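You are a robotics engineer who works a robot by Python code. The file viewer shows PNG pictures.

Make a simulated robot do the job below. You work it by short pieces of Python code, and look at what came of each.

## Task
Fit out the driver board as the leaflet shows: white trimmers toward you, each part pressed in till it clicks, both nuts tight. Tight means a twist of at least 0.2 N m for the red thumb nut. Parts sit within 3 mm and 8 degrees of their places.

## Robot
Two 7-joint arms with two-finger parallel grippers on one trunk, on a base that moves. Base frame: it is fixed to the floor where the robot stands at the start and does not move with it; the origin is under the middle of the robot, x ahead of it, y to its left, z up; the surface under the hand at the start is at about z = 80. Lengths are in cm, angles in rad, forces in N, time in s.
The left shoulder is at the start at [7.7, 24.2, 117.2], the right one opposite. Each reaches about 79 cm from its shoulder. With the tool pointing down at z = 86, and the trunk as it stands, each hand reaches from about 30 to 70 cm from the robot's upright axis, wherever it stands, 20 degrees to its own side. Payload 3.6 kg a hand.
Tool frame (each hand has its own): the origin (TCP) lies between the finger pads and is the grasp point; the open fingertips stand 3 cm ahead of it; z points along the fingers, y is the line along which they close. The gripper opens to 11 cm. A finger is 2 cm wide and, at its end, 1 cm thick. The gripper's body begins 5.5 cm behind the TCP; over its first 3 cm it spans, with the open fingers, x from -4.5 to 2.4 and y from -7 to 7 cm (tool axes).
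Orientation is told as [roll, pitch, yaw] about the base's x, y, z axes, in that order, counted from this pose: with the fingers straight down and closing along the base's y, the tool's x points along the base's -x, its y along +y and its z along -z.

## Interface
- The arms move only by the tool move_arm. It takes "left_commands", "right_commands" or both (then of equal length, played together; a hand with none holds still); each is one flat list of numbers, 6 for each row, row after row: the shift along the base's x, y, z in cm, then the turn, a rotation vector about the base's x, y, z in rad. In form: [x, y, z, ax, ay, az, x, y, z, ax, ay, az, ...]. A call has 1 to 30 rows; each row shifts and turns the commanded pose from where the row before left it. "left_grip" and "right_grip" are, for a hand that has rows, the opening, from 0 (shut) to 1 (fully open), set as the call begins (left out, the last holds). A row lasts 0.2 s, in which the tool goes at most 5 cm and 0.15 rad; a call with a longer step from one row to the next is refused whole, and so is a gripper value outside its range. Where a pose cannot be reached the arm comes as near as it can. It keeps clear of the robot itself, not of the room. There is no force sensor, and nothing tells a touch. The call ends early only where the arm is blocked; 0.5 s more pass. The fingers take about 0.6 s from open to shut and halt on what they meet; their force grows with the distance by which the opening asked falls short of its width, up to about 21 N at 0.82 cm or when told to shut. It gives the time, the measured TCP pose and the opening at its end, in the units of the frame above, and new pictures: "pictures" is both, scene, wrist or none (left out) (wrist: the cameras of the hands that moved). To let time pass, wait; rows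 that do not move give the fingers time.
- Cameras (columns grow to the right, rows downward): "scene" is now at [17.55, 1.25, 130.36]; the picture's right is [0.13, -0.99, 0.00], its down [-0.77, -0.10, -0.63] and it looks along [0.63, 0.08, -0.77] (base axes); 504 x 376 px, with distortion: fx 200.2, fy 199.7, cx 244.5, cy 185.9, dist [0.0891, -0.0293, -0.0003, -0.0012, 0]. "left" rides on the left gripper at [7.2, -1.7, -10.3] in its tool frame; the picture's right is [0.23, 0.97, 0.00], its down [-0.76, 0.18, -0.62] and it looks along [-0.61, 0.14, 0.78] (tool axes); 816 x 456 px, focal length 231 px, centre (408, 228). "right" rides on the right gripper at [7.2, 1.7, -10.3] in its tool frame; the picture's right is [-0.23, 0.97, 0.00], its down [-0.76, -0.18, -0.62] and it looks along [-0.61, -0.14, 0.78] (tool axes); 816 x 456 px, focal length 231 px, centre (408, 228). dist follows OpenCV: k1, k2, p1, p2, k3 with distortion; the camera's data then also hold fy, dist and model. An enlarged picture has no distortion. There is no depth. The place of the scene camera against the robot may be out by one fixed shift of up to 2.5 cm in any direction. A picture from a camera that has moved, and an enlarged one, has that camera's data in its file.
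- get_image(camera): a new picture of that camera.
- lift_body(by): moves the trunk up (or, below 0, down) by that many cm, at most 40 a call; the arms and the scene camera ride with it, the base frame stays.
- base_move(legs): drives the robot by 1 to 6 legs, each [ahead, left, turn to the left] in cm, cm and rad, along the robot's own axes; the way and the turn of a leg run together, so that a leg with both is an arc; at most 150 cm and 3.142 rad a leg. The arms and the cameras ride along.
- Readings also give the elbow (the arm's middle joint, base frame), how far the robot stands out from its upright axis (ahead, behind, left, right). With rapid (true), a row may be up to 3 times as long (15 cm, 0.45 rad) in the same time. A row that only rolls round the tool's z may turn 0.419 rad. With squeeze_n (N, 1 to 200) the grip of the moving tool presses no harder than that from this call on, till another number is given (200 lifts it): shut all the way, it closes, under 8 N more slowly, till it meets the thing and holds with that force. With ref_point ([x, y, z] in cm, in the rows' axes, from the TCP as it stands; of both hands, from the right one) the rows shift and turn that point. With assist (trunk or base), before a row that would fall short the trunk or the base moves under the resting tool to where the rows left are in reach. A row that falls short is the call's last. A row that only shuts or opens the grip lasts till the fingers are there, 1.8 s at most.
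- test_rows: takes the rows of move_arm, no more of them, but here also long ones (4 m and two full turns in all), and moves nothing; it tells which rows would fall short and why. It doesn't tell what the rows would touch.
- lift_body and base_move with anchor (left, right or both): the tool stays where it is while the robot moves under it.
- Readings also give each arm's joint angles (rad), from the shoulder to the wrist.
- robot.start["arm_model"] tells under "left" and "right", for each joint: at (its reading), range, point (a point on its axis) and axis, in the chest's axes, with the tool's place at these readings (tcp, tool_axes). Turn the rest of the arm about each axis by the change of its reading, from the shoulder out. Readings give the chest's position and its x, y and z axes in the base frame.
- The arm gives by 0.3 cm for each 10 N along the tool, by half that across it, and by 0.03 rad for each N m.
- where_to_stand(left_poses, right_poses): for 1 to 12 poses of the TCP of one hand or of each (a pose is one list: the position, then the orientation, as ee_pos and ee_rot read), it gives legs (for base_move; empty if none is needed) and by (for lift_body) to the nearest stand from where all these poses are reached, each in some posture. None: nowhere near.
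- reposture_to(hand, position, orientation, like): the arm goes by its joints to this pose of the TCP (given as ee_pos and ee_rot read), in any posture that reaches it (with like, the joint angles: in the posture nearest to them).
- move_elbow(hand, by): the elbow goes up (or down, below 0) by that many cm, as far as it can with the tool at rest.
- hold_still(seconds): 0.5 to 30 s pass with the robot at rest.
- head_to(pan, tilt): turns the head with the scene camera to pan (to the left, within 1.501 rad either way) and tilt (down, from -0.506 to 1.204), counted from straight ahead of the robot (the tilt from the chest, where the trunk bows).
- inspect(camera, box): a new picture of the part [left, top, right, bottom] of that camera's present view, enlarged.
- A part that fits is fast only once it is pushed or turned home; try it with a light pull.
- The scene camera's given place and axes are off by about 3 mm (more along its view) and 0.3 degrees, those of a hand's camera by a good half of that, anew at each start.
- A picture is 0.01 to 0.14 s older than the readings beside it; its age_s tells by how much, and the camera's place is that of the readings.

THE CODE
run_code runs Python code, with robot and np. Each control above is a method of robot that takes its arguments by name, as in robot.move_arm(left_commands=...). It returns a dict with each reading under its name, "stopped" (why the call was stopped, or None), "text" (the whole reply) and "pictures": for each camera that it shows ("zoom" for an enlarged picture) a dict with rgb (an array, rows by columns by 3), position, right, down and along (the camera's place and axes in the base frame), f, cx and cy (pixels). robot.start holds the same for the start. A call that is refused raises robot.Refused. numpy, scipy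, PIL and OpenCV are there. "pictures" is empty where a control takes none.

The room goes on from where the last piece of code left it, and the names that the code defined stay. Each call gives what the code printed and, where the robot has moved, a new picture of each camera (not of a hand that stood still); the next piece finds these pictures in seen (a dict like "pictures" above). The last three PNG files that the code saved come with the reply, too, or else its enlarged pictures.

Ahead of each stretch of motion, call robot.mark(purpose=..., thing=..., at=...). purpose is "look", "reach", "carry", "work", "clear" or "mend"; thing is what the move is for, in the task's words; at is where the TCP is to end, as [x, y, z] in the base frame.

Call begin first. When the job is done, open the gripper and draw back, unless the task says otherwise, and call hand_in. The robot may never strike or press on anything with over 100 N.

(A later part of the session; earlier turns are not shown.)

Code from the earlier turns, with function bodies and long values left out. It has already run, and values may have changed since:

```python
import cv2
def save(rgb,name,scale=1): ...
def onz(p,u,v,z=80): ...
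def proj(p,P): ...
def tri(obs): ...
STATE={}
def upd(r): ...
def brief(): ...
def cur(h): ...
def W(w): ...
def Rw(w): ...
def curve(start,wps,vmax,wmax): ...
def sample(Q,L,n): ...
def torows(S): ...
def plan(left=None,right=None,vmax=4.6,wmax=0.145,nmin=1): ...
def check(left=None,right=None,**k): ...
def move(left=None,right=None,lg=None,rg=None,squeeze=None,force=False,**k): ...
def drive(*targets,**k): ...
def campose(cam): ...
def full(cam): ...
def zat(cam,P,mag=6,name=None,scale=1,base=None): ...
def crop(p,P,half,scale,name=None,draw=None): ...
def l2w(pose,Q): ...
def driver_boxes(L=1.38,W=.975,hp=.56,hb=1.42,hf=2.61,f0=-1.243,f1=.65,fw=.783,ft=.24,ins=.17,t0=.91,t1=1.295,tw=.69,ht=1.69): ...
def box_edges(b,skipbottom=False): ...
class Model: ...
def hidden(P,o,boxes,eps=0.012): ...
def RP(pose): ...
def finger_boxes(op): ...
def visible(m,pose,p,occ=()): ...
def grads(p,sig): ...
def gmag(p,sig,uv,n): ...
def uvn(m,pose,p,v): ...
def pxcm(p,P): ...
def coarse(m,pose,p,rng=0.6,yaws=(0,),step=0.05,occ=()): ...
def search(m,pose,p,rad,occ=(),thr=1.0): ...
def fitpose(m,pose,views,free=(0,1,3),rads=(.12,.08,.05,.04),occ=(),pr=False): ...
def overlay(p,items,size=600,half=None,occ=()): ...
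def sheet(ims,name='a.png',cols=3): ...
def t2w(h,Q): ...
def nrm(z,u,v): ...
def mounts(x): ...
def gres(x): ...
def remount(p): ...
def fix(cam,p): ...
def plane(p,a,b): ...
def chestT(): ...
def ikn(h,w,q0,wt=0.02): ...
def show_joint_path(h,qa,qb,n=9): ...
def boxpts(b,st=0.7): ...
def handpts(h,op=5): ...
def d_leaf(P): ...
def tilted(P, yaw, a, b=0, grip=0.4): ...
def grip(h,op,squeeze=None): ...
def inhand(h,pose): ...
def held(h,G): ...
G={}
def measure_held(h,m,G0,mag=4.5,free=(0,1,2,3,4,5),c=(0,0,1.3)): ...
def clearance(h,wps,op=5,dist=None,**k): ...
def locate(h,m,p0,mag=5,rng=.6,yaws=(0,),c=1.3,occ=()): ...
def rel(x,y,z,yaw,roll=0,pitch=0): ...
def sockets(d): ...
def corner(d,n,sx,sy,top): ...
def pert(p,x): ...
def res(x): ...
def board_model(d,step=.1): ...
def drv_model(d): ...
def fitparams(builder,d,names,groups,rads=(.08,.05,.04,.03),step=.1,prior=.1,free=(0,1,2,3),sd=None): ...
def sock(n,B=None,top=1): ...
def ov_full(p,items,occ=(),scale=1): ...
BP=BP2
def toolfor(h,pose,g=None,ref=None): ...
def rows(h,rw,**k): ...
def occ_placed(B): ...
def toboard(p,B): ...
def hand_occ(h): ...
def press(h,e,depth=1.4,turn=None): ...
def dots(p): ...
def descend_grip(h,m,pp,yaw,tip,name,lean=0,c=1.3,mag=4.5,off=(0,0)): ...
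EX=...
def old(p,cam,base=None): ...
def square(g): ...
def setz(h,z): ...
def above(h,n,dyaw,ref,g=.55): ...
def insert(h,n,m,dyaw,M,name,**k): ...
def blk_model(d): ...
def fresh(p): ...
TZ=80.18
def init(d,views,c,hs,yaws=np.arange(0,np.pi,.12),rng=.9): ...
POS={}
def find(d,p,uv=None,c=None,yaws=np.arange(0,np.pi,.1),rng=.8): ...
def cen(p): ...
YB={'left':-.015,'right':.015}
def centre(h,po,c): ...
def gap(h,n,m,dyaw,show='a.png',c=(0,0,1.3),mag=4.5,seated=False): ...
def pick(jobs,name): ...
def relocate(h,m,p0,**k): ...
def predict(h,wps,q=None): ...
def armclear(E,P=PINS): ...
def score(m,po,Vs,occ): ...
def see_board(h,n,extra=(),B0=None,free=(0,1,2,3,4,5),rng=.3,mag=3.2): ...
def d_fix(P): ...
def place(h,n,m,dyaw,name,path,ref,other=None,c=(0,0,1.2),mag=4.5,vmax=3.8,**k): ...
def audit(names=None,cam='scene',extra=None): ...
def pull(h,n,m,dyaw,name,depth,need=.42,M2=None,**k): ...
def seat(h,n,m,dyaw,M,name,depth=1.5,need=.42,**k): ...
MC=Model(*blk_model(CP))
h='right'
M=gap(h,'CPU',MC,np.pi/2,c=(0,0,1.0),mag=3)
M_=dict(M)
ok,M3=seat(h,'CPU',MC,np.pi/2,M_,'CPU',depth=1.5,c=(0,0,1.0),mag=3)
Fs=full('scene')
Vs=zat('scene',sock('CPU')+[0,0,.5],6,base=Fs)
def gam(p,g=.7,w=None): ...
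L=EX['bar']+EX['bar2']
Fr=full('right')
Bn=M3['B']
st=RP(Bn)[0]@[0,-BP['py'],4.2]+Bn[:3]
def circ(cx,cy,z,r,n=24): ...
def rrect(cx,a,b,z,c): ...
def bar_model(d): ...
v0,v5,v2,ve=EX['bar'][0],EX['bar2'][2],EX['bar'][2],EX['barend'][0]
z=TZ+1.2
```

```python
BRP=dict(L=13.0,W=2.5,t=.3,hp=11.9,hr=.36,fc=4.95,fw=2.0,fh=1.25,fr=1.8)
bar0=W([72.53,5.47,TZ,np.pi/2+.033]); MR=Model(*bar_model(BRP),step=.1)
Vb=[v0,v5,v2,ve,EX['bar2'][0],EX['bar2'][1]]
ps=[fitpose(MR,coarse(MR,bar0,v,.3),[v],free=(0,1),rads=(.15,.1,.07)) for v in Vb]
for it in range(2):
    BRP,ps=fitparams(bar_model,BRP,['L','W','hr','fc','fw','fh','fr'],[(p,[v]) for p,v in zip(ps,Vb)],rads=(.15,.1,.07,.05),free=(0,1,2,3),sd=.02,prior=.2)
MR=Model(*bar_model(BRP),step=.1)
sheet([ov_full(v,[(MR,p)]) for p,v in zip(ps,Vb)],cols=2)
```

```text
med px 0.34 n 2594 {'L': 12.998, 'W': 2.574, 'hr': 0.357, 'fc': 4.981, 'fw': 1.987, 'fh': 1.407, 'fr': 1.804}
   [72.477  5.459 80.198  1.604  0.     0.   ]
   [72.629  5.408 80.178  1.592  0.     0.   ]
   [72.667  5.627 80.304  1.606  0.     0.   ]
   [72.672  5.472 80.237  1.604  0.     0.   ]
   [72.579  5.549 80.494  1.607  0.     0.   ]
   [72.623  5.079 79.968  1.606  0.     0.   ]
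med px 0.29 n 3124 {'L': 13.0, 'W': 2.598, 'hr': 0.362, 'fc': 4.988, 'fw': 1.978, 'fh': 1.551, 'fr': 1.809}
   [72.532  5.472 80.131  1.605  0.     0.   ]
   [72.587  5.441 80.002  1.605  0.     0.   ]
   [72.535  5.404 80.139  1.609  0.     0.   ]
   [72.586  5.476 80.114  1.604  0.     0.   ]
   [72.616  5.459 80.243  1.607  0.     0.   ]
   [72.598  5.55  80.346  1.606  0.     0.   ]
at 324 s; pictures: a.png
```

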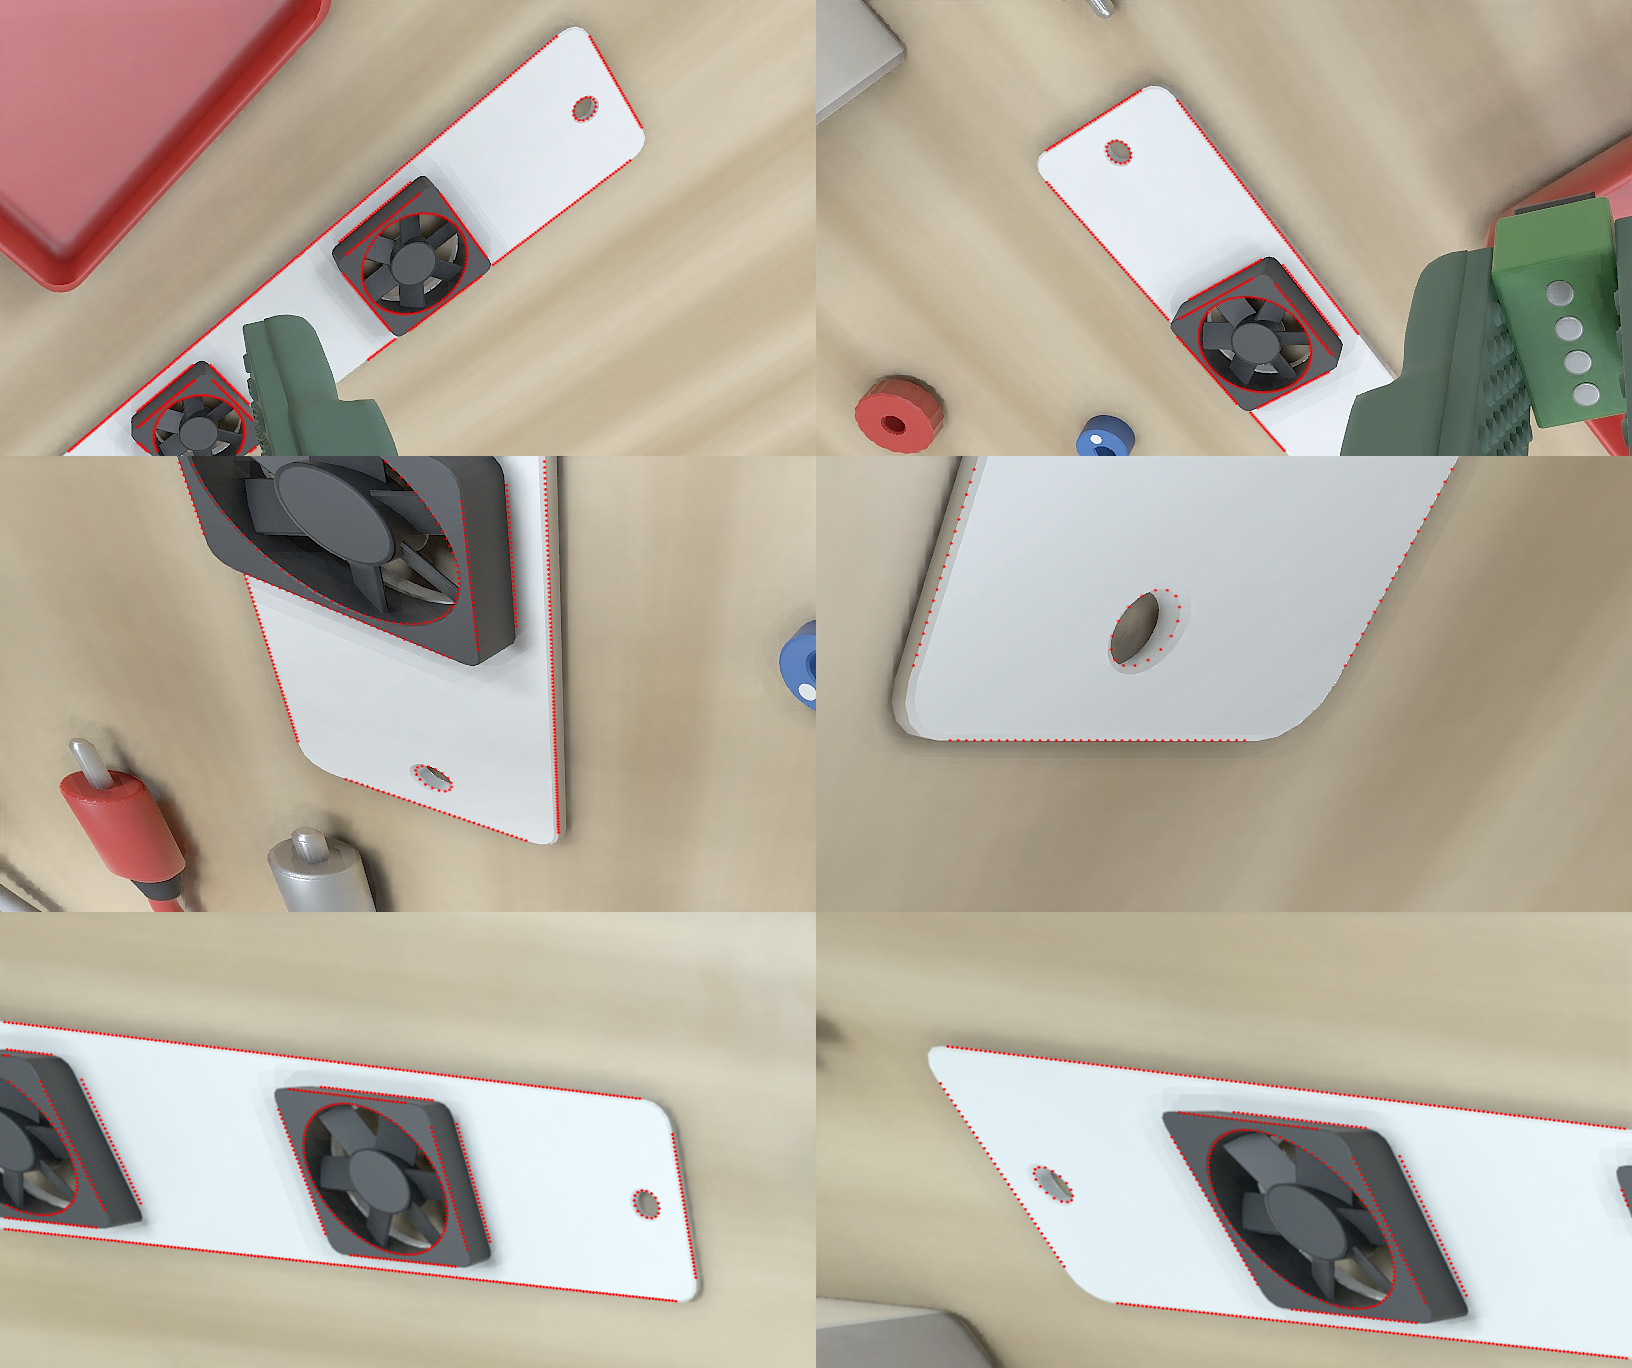

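```python
def bar_model(d):
    bx=[(-d['L'],d['L'],-d['W'],d['W'],0,d['t'])]+[(s*d['fc']-d['fw'],s*d['fc']+d['fw'],-d['fw'],d['fw'],d['fb'],d['fh']) for s in(-1,1)]
    E=rrect(0,d['L'],d['W'],d['t'],.7)
    for s in(-1,1):
        E+=circ(s*d['hp'],0,d['t'],d['hr'],16)+rrect(s*d['fc'],d['fw'],d['fw'],d['fh'],.45)+rrect(s*d['fc'],d['fw'],d['fw'],d['fb'],.45)+circ(s*d['fc'],0,d['fh'],d['fr'],32)
    return bx,E
BRP.update(t=.35,fb=.6,fh=1.6)
BRP,ps=fitparams(bar_model,BRP,['L','W','hr','fc','fw','fh','fr','fb'],[(p-[0,0,.05,0,0,0],[v]) for p,v in zip(ps,Vb)],rads=(.1,.07,.05,.04),free=(0,1,2,3),sd=.05,prior=.2)
MR=Model(*bar_model(BRP),step=.1); POS['bar']=W([72.58,5.46,TZ,1.605])
def nut_model(d):
    R=d['R']*.95; bx=[(-R*np.cos(a),R*np.cos(a),-R*np.sin(a),R*np.sin(a),0,d['H']) for a in np.radians([10,27,45,63,80])]
    return bx,circ(0,0,d['H'],d['R'],60)+circ(0,0,d['H'],d['hr'],30)+circ(0,0,0.03,d['Rb'],60)
Vn=EX['nut']
for p in Vn+EX['nut2']: print(p['position'].round(1),round(p['f']))
save(np.vstack([np.hstack([gam(p,.7,(408,228)) for p in (Vn+EX['nut2']+[Vn[0]])[i:i+4]]) for i in (0,4,8)]),'a.png')
save(ov_full(ve,[(MR,ps[3])]),'b.png')
```

```text
med px 0.25 n 3167 {'L': 13.003, 'W': 2.598, 'hr': 0.362, 'fc': 4.995, 'fw': 1.988, 'fh': 1.598, 'fr': 1.81, 'fb': 0.458}
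   [72.541  5.472 80.053  1.604  0.     0.   ]
   [72.59   5.441 79.935  1.605  0.     0.   ]
   [72.552  5.415 80.092  1.607  0.     0.   ]
   [72.584  5.474 80.062  1.604  0.     0.   ]
   [72.614  5.457 80.198  1.606  0.     0.   ]
   [72.603  5.524 80.271  1.606  0.     0.   ]
[ 37.1  16.5 111.2] 1384
[ 26.2  39.4 120.6] 1205
[ 56.5  69.5 112.5] 1384
[38.6 64.6 97.8] 1384
[39.1 64.6 94.4] 1384
[41.3 60.2 97.4] 1384
[41.6 49.  97.2] 1384
[83.3 11.4 96.7] 1384
[ 66.3  30.5 112.3] 1384
[ 54.7 -12.5 113.8] 1384
[ 36.2  17.2 120.4] 1207
at 324 s; pictures: a.png, b.png
```

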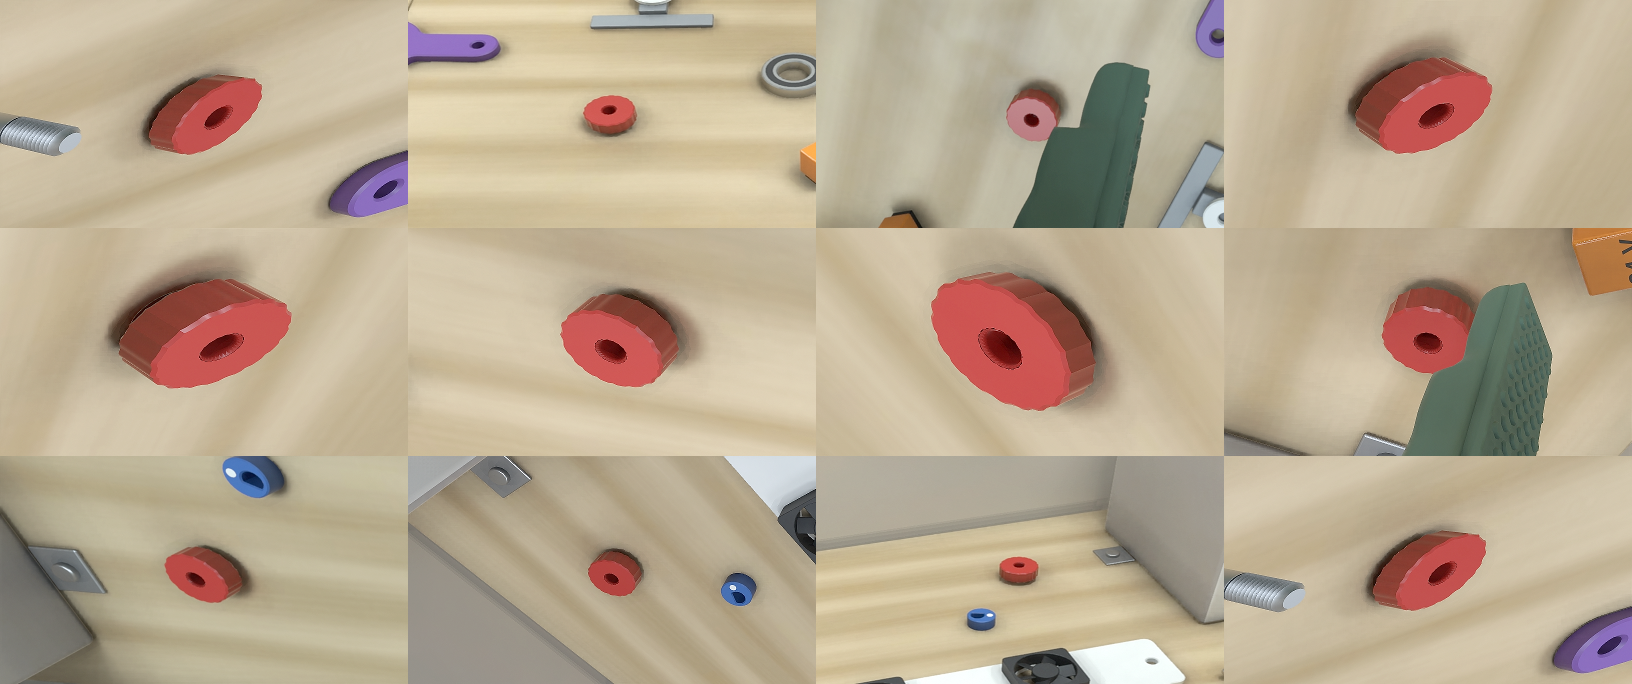

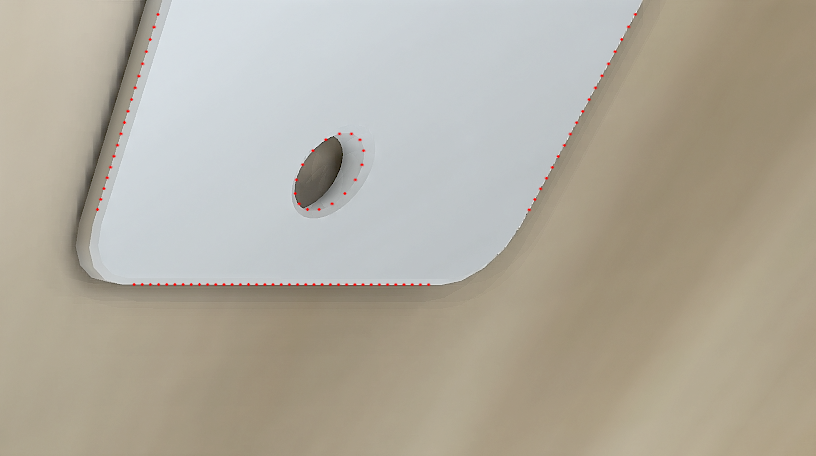

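```python
BRP.update(t=.3,fb=.408,fh=1.548); MR=Model(*bar_model(BRP),step=.1)
NP=dict(R=1.3,Rb=1.3,H=1.05,hr=.42); MN=Model(*nut_model(NP),step=.06)
Vs1=[Vn[i] for i in(3,4,5,6)]; Vs2=[EX['nut2'][i] for i in(0,1,2)]
pn=[fitpose(MN,coarse(MN,W([55.7,49.2,TZ,0]),v,.7),[v],free=(0,1)) for v in Vs1]+[fitpose(MN,coarse(MN,W([86.1,-2.7,TZ,0]),v,.7),[v],free=(0,1)) for v in Vs2]
for it in range(2):
    NP,pn=fitparams(nut_model,NP,['R','Rb','H','hr'],[(np.r_[p[:2],TZ,0,0,0],[v]) for p,v in zip(pn,Vs1+Vs2)],rads=(.12,.08,.06,.05),free=(0,1),step=.06,prior=.3)
MN=Model(*nut_model(NP),step=.06)
sheet([overlay(v,[(MN,p)],400) for p,v in zip(pn,Vs1+Vs2)],cols=4)
```

```text
med px 0.93 n 1418 {'R': 1.291, 'Rb': 1.265, 'H': 1.013, 'hr': 0.365}
   [55.624 49.363 80.18   0.     0.     0.   ]
   [55.801 49.233 80.18   0.     0.     0.   ]
   [55.783 49.265 80.18   0.     0.     0.   ]
   [55.726 49.169 80.18   0.     0.     0.   ]
   [85.983 -2.68  80.18   0.     0.     0.   ]
   [86.174 -2.783 80.18   0.     0.     0.   ]
   [85.971 -2.536 80.18   0.     0.     0.   ]
med px 0.74 n 1466 {'R': 1.297, 'Rb': 1.277, 'H': 0.934, 'hr': 0.344}
   [55.709 49.289 80.18   0.     0.     0.   ]
   [55.893 49.146 80.18   0.     0.     0.   ]
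   [55.861 49.206 80.18   0.     0.     0.   ]
   [55.795 49.17  80.18   0.     0.     0.   ]
   [85.997 -2.742 80.18   0.     0.     0.   ]
   [86.225 -2.87  80.18   0.     0.     0.   ]
   [86.053 -2.509 80.18   0.     0.     0.   ]
at 324 s; pictures: a.png
```

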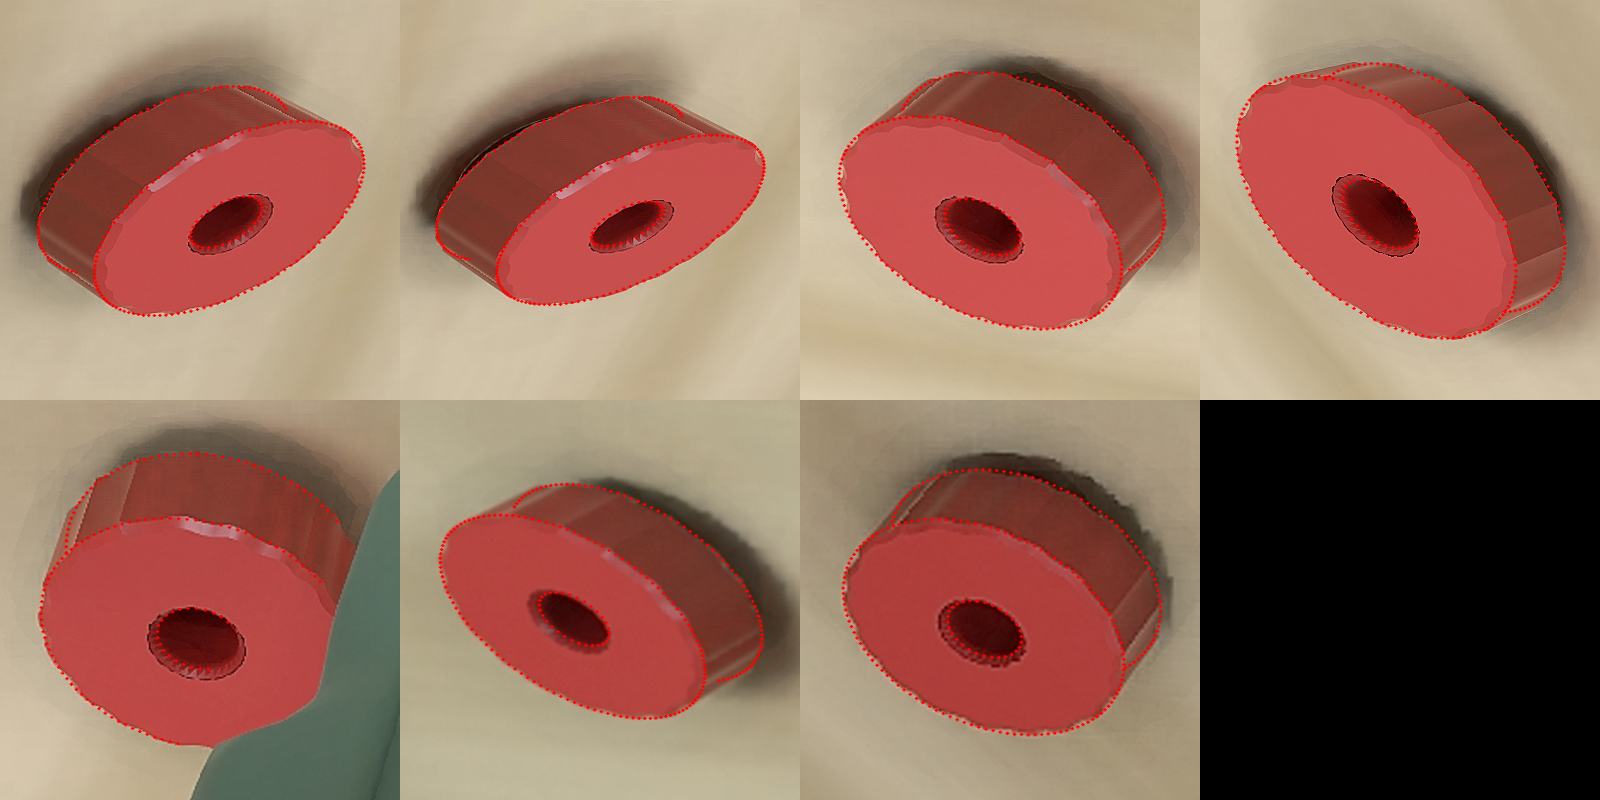

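```python
def nut_model(d):
    R=d['R']*.97; H=d['Hb']+d['K']; bx=[(-R*np.cos(a),R*np.cos(a),-R*np.sin(a),R*np.sin(a),d['Hb'],H) for a in np.radians([6,17,28,39,51,62,73,84])]
    return bx,circ(0,0,H,d['R'],60)+circ(0,0,H+d['c'],d['hr'],30)+circ(0,0,d['Hb'],d['R'],60)
NP=dict(R=1.29,Hb=.1,K=.9,c=.07,hr=.41); MN=Model(*nut_model(NP),step=.06)
Va=Vs1+[Vn[0],Vn[2]]+Vs2
pn=[fitpose(MN,coarse(MN,W([55.7,49.2,TZ,0] if i<6 else [86.05,-2.7,TZ,0]),v,.7),[v],free=(0,1)) for i,v in enumerate(Va)]
NP,pn=fitparams(nut_model,NP,['R','K','c','hr'],[(np.r_[p[:2],TZ,0,0,0],[v]) for p,v in zip(pn,Va)],rads=(.08,.06,.05,.04),free=(0,1),step=.06,prior=.3)
MN=Model(*nut_model(NP),step=.06)
for idx in (range(6),range(6,9)):
    X,r_=tri([(Va[i],*proj(Va[i],pn[i][:3]+[0,0,1.0])[0]) for i in idx]); print(X-[0,0,1.0],r_)
sheet([overlay(v,[(MN,p)],400) for p,v in zip(pn,Va)][:8],cols=4)
a=gam(Vn[4],.45)[60:360,200:620]; save(a,'b.png',2.5)
```

```text
med px 0.70 n 1823 {'R': 1.293, 'K': 0.875, 'c': 0.069, 'hr': 0.409}
   [55.662 49.327 80.18   0.     0.     0.   ]
   [55.836 49.2   80.18   0.     0.     0.   ]
   [55.823 49.233 80.18   0.     0.     0.   ]
   [55.76  49.172 80.18   0.     0.     0.   ]
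   [55.832 49.415 80.18   0.     0.     0.   ]
   [55.728 49.293 80.18   0.     0.     0.   ]
   [85.989 -2.707 80.18   0.     0.     0.   ]
   [86.199 -2.824 80.18   0.     0.     0.   ]
   [86.016 -2.52  80.18   0.     0.     0.   ]
[55.743 49.271 80.218] [0.089, 0.027, 0.034, 0.1, 0.076, 0.042]
[85.974 -2.563 80.348] [0.016, 0.101, 0.086]
at 324 s; pictures: a.png, b.png
```

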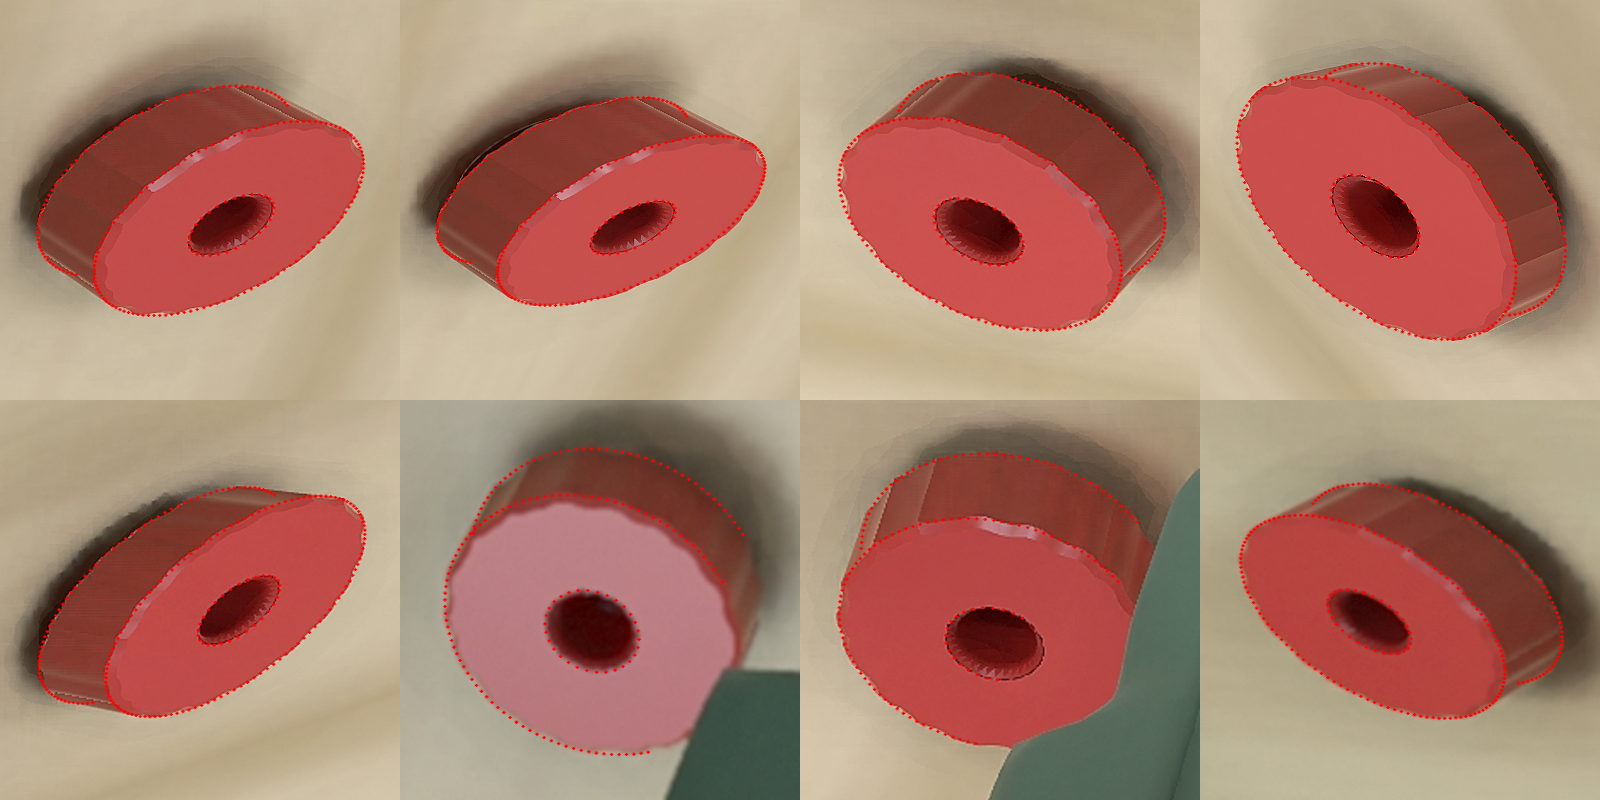

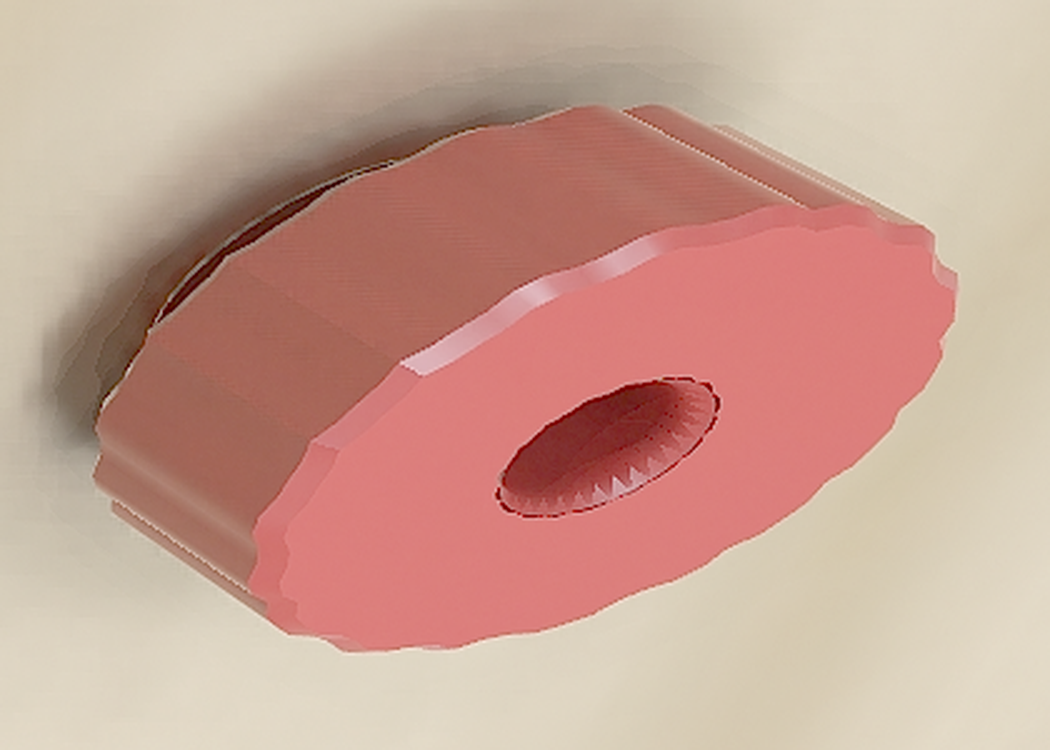

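```python
NP.update(Hb=.18); MN=Model(*nut_model(NP),step=.06); POS['N1']=W([55.76,49.25,TZ,0]); POS['N2']=W([86.02,-2.62,TZ,0])
c=cur('right'); wr=rel(54,-24,103,.3); print(wr)
robot.mark(purpose='clear',thing='CPU',at=wr[:3].tolist())
grip('right',4.2)
move(right=[(c[0],c[1],c[2]+3.5,c[3]),(c[0]+2,c[1]-3,95,c[3]-.25),wr],vmax=4)
audit(); brief()
```

```text
[ 61.629  71.911 103.      0.276   0.      0.   ]
check 12 rows: every row is in reach
  board [ 60.252 101.738  81.577   0.028   0.001   0.001] score 4.04
plug bottom above board: {'J2': 0.14, 'J4': 0.16, 'J1': 0.16, 'J3': 0.13, 'J5': 0.15, 'J6': 0.14, 'F1': 0.06, 'F2': 0.09, 'F3': 0.05, 'K1': 0.12, 'K2': 0.16, 'K3': 0.13, 'X2': 0.09, 'X3': 0.09, 'X1': 0.02, 'X4': 0.1, 'CPU': 0.12}
t 327.8 base [8.22, 97.19, -0.024] chest [17.9, 96.72, 107.53] pitch 0.270 out [59.3, 31.9, 52.1, 51.1]
  left [60.79, 119.9, 102.38] [0.001, -0.006, -1.566] open 3.24 q [2.274, 0.827, -1.695, 1.751, 2.623, -2.112, 0.108] elb [41.85, 141.62, 116.23]
  right [61.62, 71.7, 103.03] [0.001, 0.001, 0.278] open 4.21 q [2.271, 0.785, -1.7, 1.653, 2.628, -2.135, 1.312] elb [40.85, 52.22, 116.47]
at 328 s; pictures: scene, right, a.png
```

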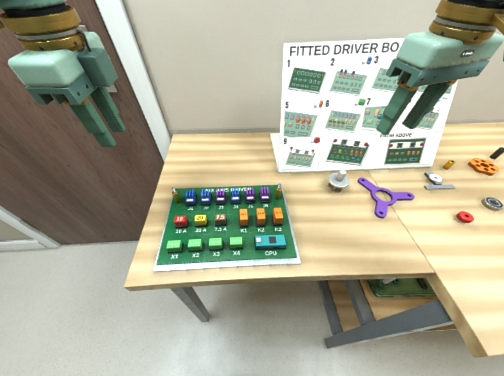

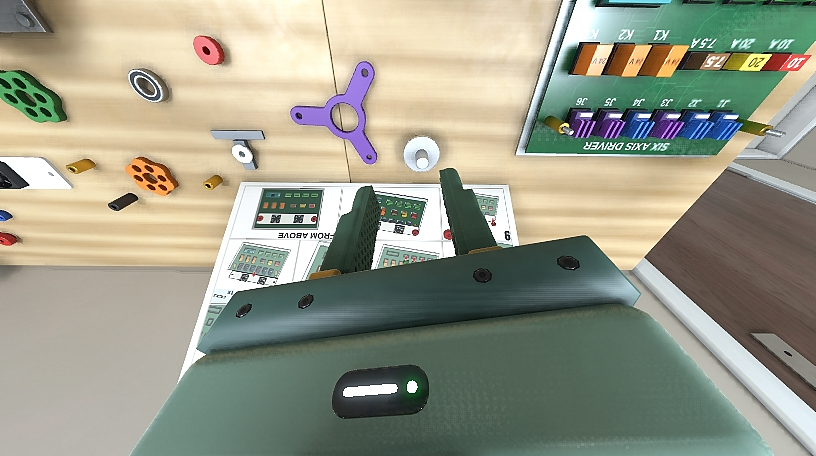

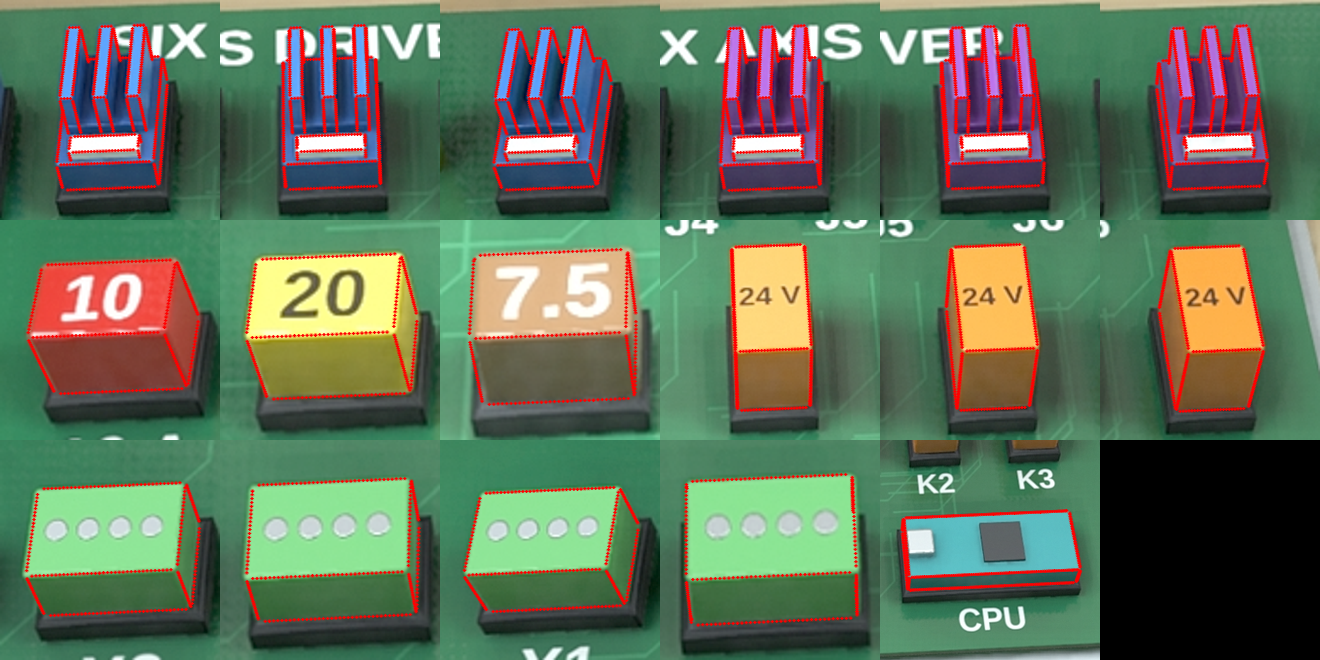

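```python
def z6(cam,box,w=(1008,752)):
    p=robot.inspect(camera=cam,box=box)['pictures']['zoom']; return cv2.resize(p['rgb'].astype(np.uint8),w,interpolation=cv2.INTER_CUBIC)
A=[z6('scene',[385,128,445,173],(760,567)),z6('scene',[318,128,378,173],(760,567)),z6('scene',[272,125,332,170],(760,567)),z6('scene',[150,172,306,288],(760,567))]
sheet(A,cols=2)
```

```text
at 328 s; pictures: a.png
```

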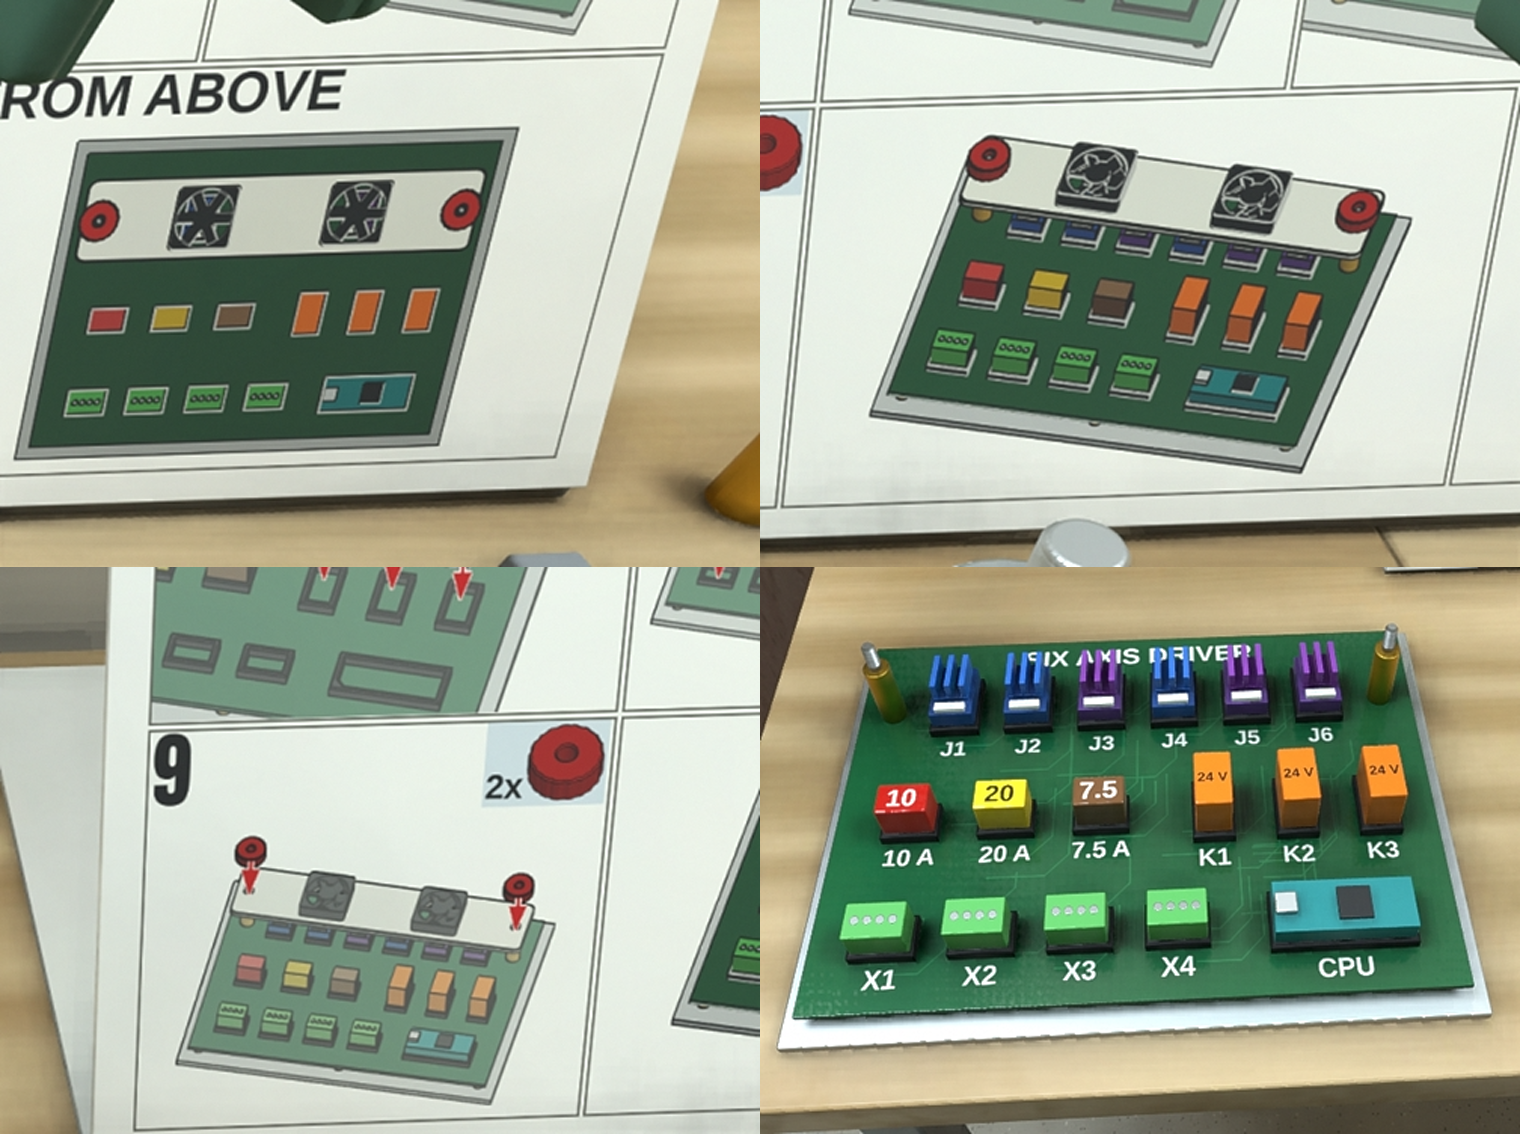

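```python
robot.mark(purpose='reach',thing='red thumb nut',at=[86.0,-2.6,83.5])
r=drive((8,52,0),(14,23,.3)); brief()
V,p1,p2=locate('right',MN,POS['N2'],mag=6,c=.8); n2=p1; sheet([overlay(V,[(MN,p1)],400)])
yw=cur('right')[3]
wps=[(n2[0]-2,n2[1]+2.5,92,yw),(n2[0],n2[1],86.3,yw),(n2[0],n2[1],83.45,yw)]
E,q=predict('right',wps); print(armclear(E),E[-1],q); check(right=wps)
P=handpts('right',4.2)@Rw(W(wps[-1])).T+W(wps[-1])[:3]; print(P.min(0),P.max(0))
```

```text
t 332.9 base [14.04, 22.26, 0.292] chest [23.22, 25.07, 107.49] pitch 0.270 out [59.3, 31.8, 52.0, 51.1]
  left [56.78, 60.16, 102.52] [-0.001, -0.005, -1.253] open 3.24 q [2.276, 0.824, -1.695, 1.749, 2.623, -2.114, 0.108] elb [32.25, 74.89, 116.41]
  right [72.67, 14.67, 102.88] [0.001, 0.0, 0.595] open 4.21 q [2.271, 0.785, -1.698, 1.655, 2.627, -2.135, 1.311] elb [59.01, -10.55, 116.58]
  fit [86.045, -2.525, 80.18, -0.01, 0.0, 0.0] n 215 med px 0.48
  fit [86.228, -2.654, 79.892, -0.008, 0.0, 0.0] n 217 med px 0.49
27.890237675161252 [[ 32.018   2.45  106.989]
 [ 59.197 -13.031 105.004]
 [ 86.048  -2.522 102.453]] [ 1.748  0.903 -1.566  1.083  2.11  -1.79   0.437]
check 8 rows: every row is in reach
[75.795 -8.591 80.45 ] [91.228  3.541 99.45 ]
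at 333 s; pictures: scene, right, left, a.png
```

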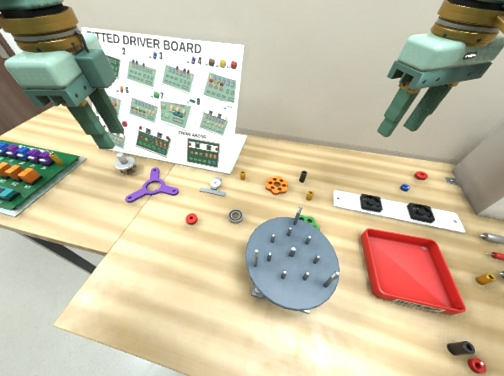

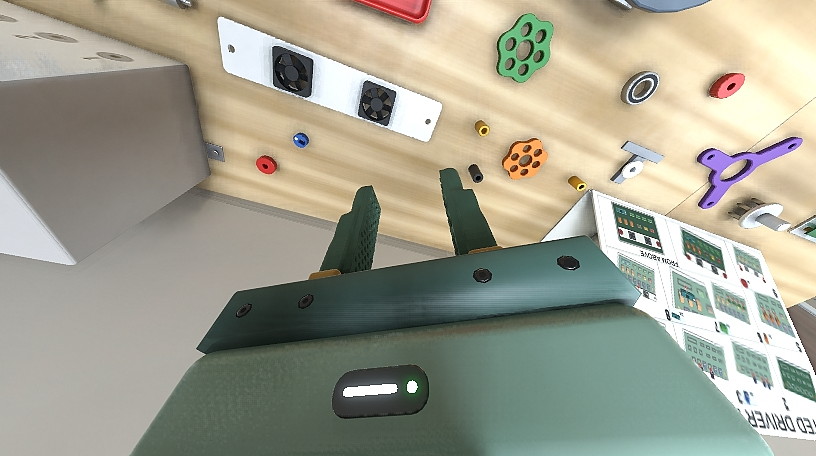

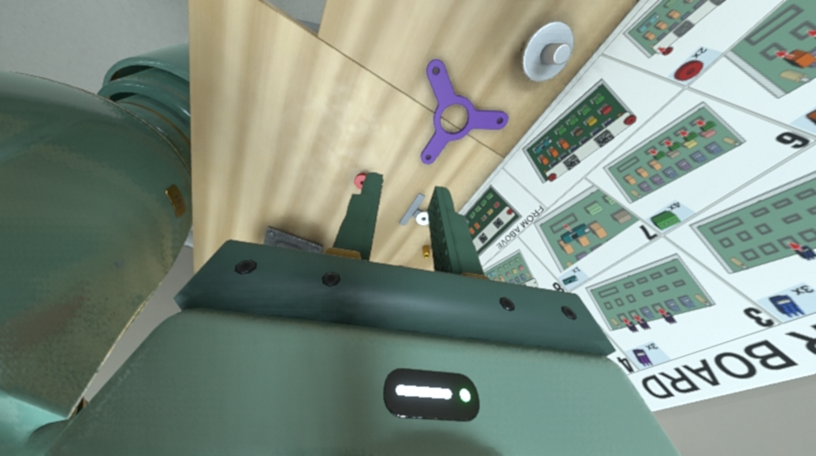

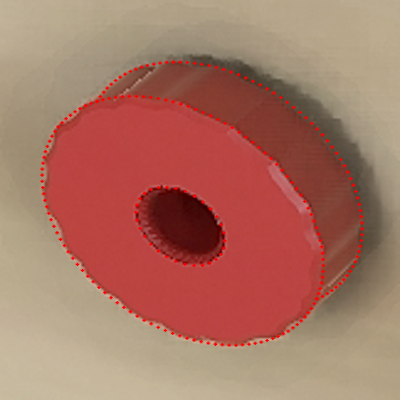

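```python
r=drive((14.04,27.5,.292)); 
yw=cur('right')[3]
wps=[(n2[0]-2,n2[1]+2.5,92,yw),(n2[0],n2[1],86.3,yw),(n2[0],n2[1],83.45,yw)]
E,q=predict('right',wps); print(armclear(E),E[-1],q)
if check(right=wps) and E[:,1,1].min()>-11:
    move(right=wps[:2],vmax=3.8); brief()
    V,p1,p2=locate('right',MN,POS['N2'],mag=6,c=.8); sheet([overlay(V,[(MN,p1)],400)])
```

```text
24.1974388941737 [[ 31.968   7.652 106.928]
 [ 58.087  -9.565 104.997]
 [ 86.051  -2.529 102.453]] [ 1.743  0.966 -1.56   1.021  2.117 -1.79   0.311]
check 9 rows: every row is in reach
check 10 rows: every row is in reach
t 336.9 base [14.13, 27.71, 0.288] chest [23.21, 30.3, 107.44] pitch 0.269 out [66.1, 30.7, 52.0, 55.9]
  left [56.9, 65.42, 102.45] [-0.001, -0.005, -1.254] open 3.24 q [2.276, 0.826, -1.695, 1.749, 2.623, -2.114, 0.108] elb [32.33, 80.09, 116.36]
  right [85.98, -2.74, 86.27] [0.001, -0.001, 0.594] open 4.21 q [1.784, 0.979, -1.529, 1.038, 2.149, -1.883, 0.36] elb [57.93, -9.78, 106.09]
  fit [86.003, -2.507, 80.18, -0.387, 0.0, 0.0] n 216 med px 0.87
  fit [86.054, -2.486, 80.068, -0.354, 0.0, 0.0] n 215 med px 0.94
at 337 s; pictures: scene, right, left, a.png
```

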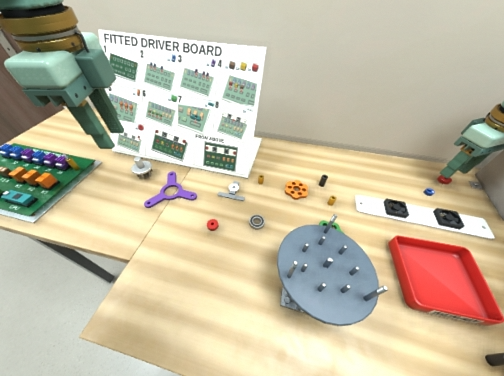

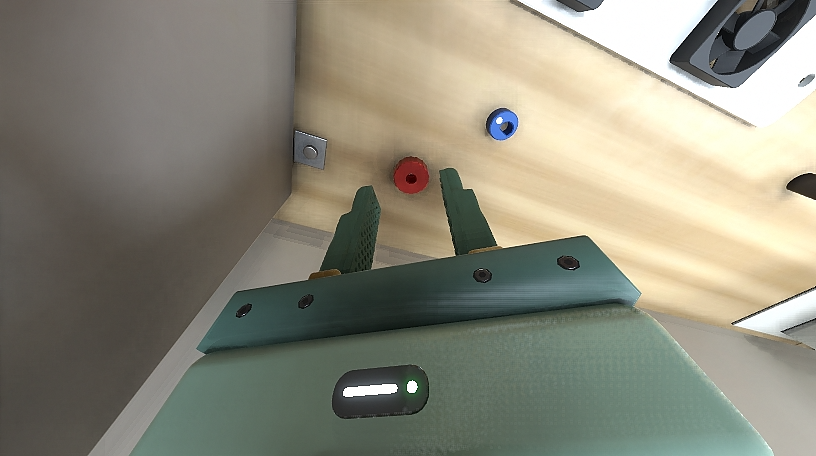

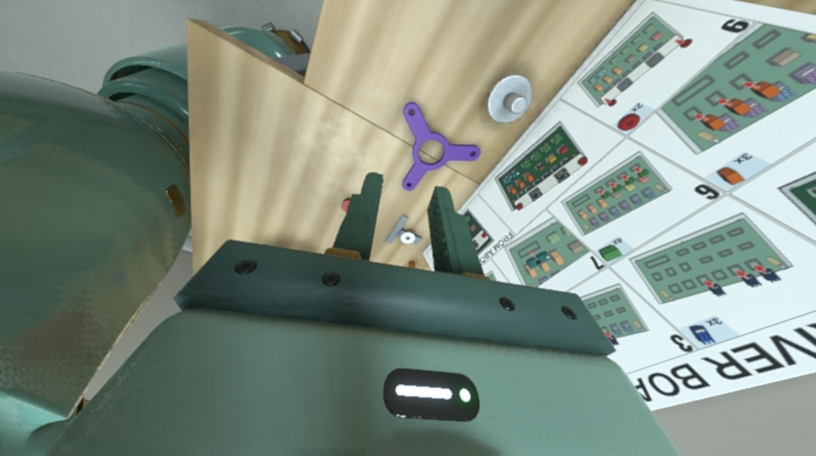

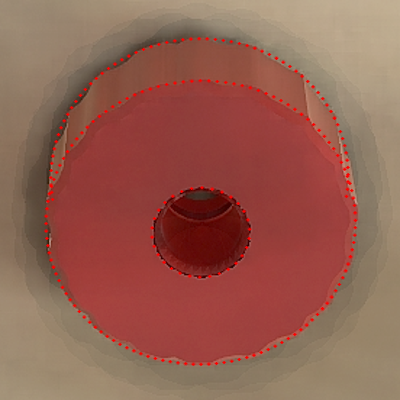

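```python
h='right'; pp=p1*.6+p2*.4; pp[3]=0
wg=W([pp[0],pp[1],pp[2]+3.32,yw])
robot.mark(purpose='reach',thing='red thumb nut',at=wg[:3].tolist())
move(right=[wg],vmax=1.8)
def nutfit(h,p0,mag=5,rng=.3,occ=()):
    p0=W(p0); V=zat(h,p0[:3]+[0,0,.8],mag)
    p1=fitpose(MN,coarse(MN,p0,V,rng,occ=occ) if rng else p0,[V],free=(0,1),rads=(.1,.07,.05,.04),occ=occ); p2=fitpose(MN,p1,[V],free=(0,1,2),rads=(.07,.05,.04),occ=occ)
    return V,p1,p2
V,p1,p2=nutfit(h,[pp[0],pp[1],TZ,0]); print(inhand(h,p1)[1],inhand(h,p2)[1],cur(h)); sheet([overlay(V,[(MN,p2)],500)])
```

```text
check 2 rows: every row is in reach
[ 0.097 -0.006  3.28 ] [ 0.06  -0.016  3.349] [86.14  -2.4   83.46   0.594 -0.001 -0.001]
at 338 s; pictures: scene, right, a.png
```

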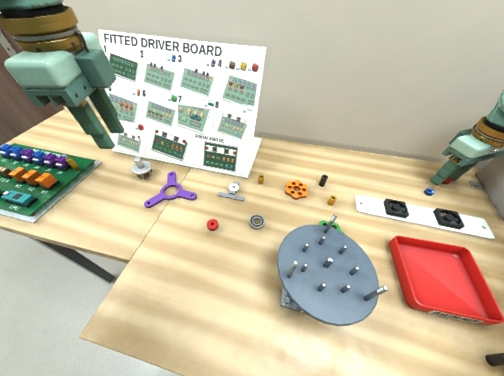

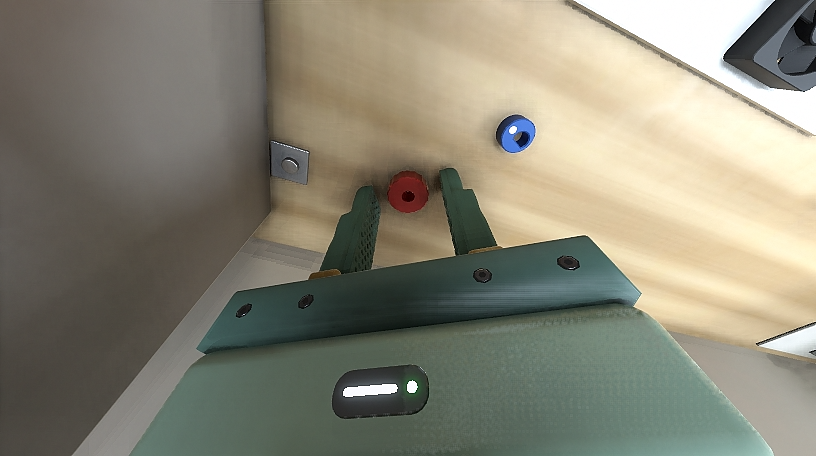

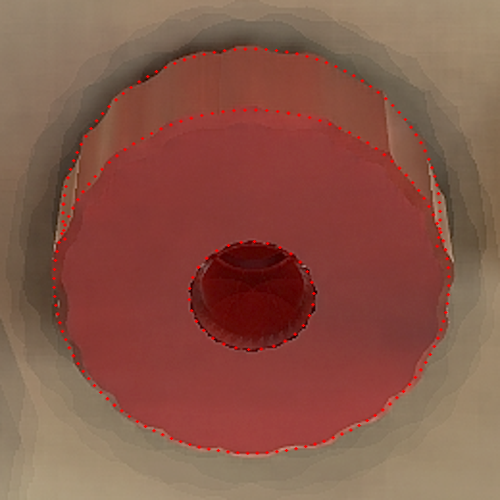

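```python
d=Rw(cur(h))@np.array([.07,-.02,0])
rows(h,[[d[0],d[1],0]]+[[0,0,0]]*3,right_grip=0)
G[h]=(inhand(h,p1)[0],np.array([0,YB[h],3.32])); 
V,p1,p2=nutfit(h,held(h,G[h]),rng=.2); print(inhand(h,p1)[1],inhand(h,p2)[1],STATE['right_opening'])
p3=fitpose(MN,p2,[V],free=(0,1,2,4,5),rads=(.05,.04)); print(p3)
sheet([overlay(V,[(MN,p2)],500)]); brief()
```

```text
[ 0.031 -0.034  3.32 ] [ 0.011 -0.039  3.357] 2.46
[86.029 -2.551 79.986  0.    -0.009 -0.004]
t 339.0 base [14.13, 27.71, 0.288] chest [23.21, 30.3, 107.44] pitch 0.270 out [66.2, 30.7, 52.0, 55.6]
  left [56.9, 65.42, 102.44] [-0.001, -0.005, -1.254] open 3.24 q [2.276, 0.824, -1.695, 1.749, 2.623, -2.114, 0.108] elb [32.33, 80.09, 116.36]
  right [86.01, -2.51, 83.35] [0.001, 0.0, 0.594] open 2.46 q [1.723, 0.967, -1.522, 1.026, 2.105, -1.808, 0.323] elb [58.11, -9.38, 105.04]
at 339 s; pictures: scene, right, a.png
```

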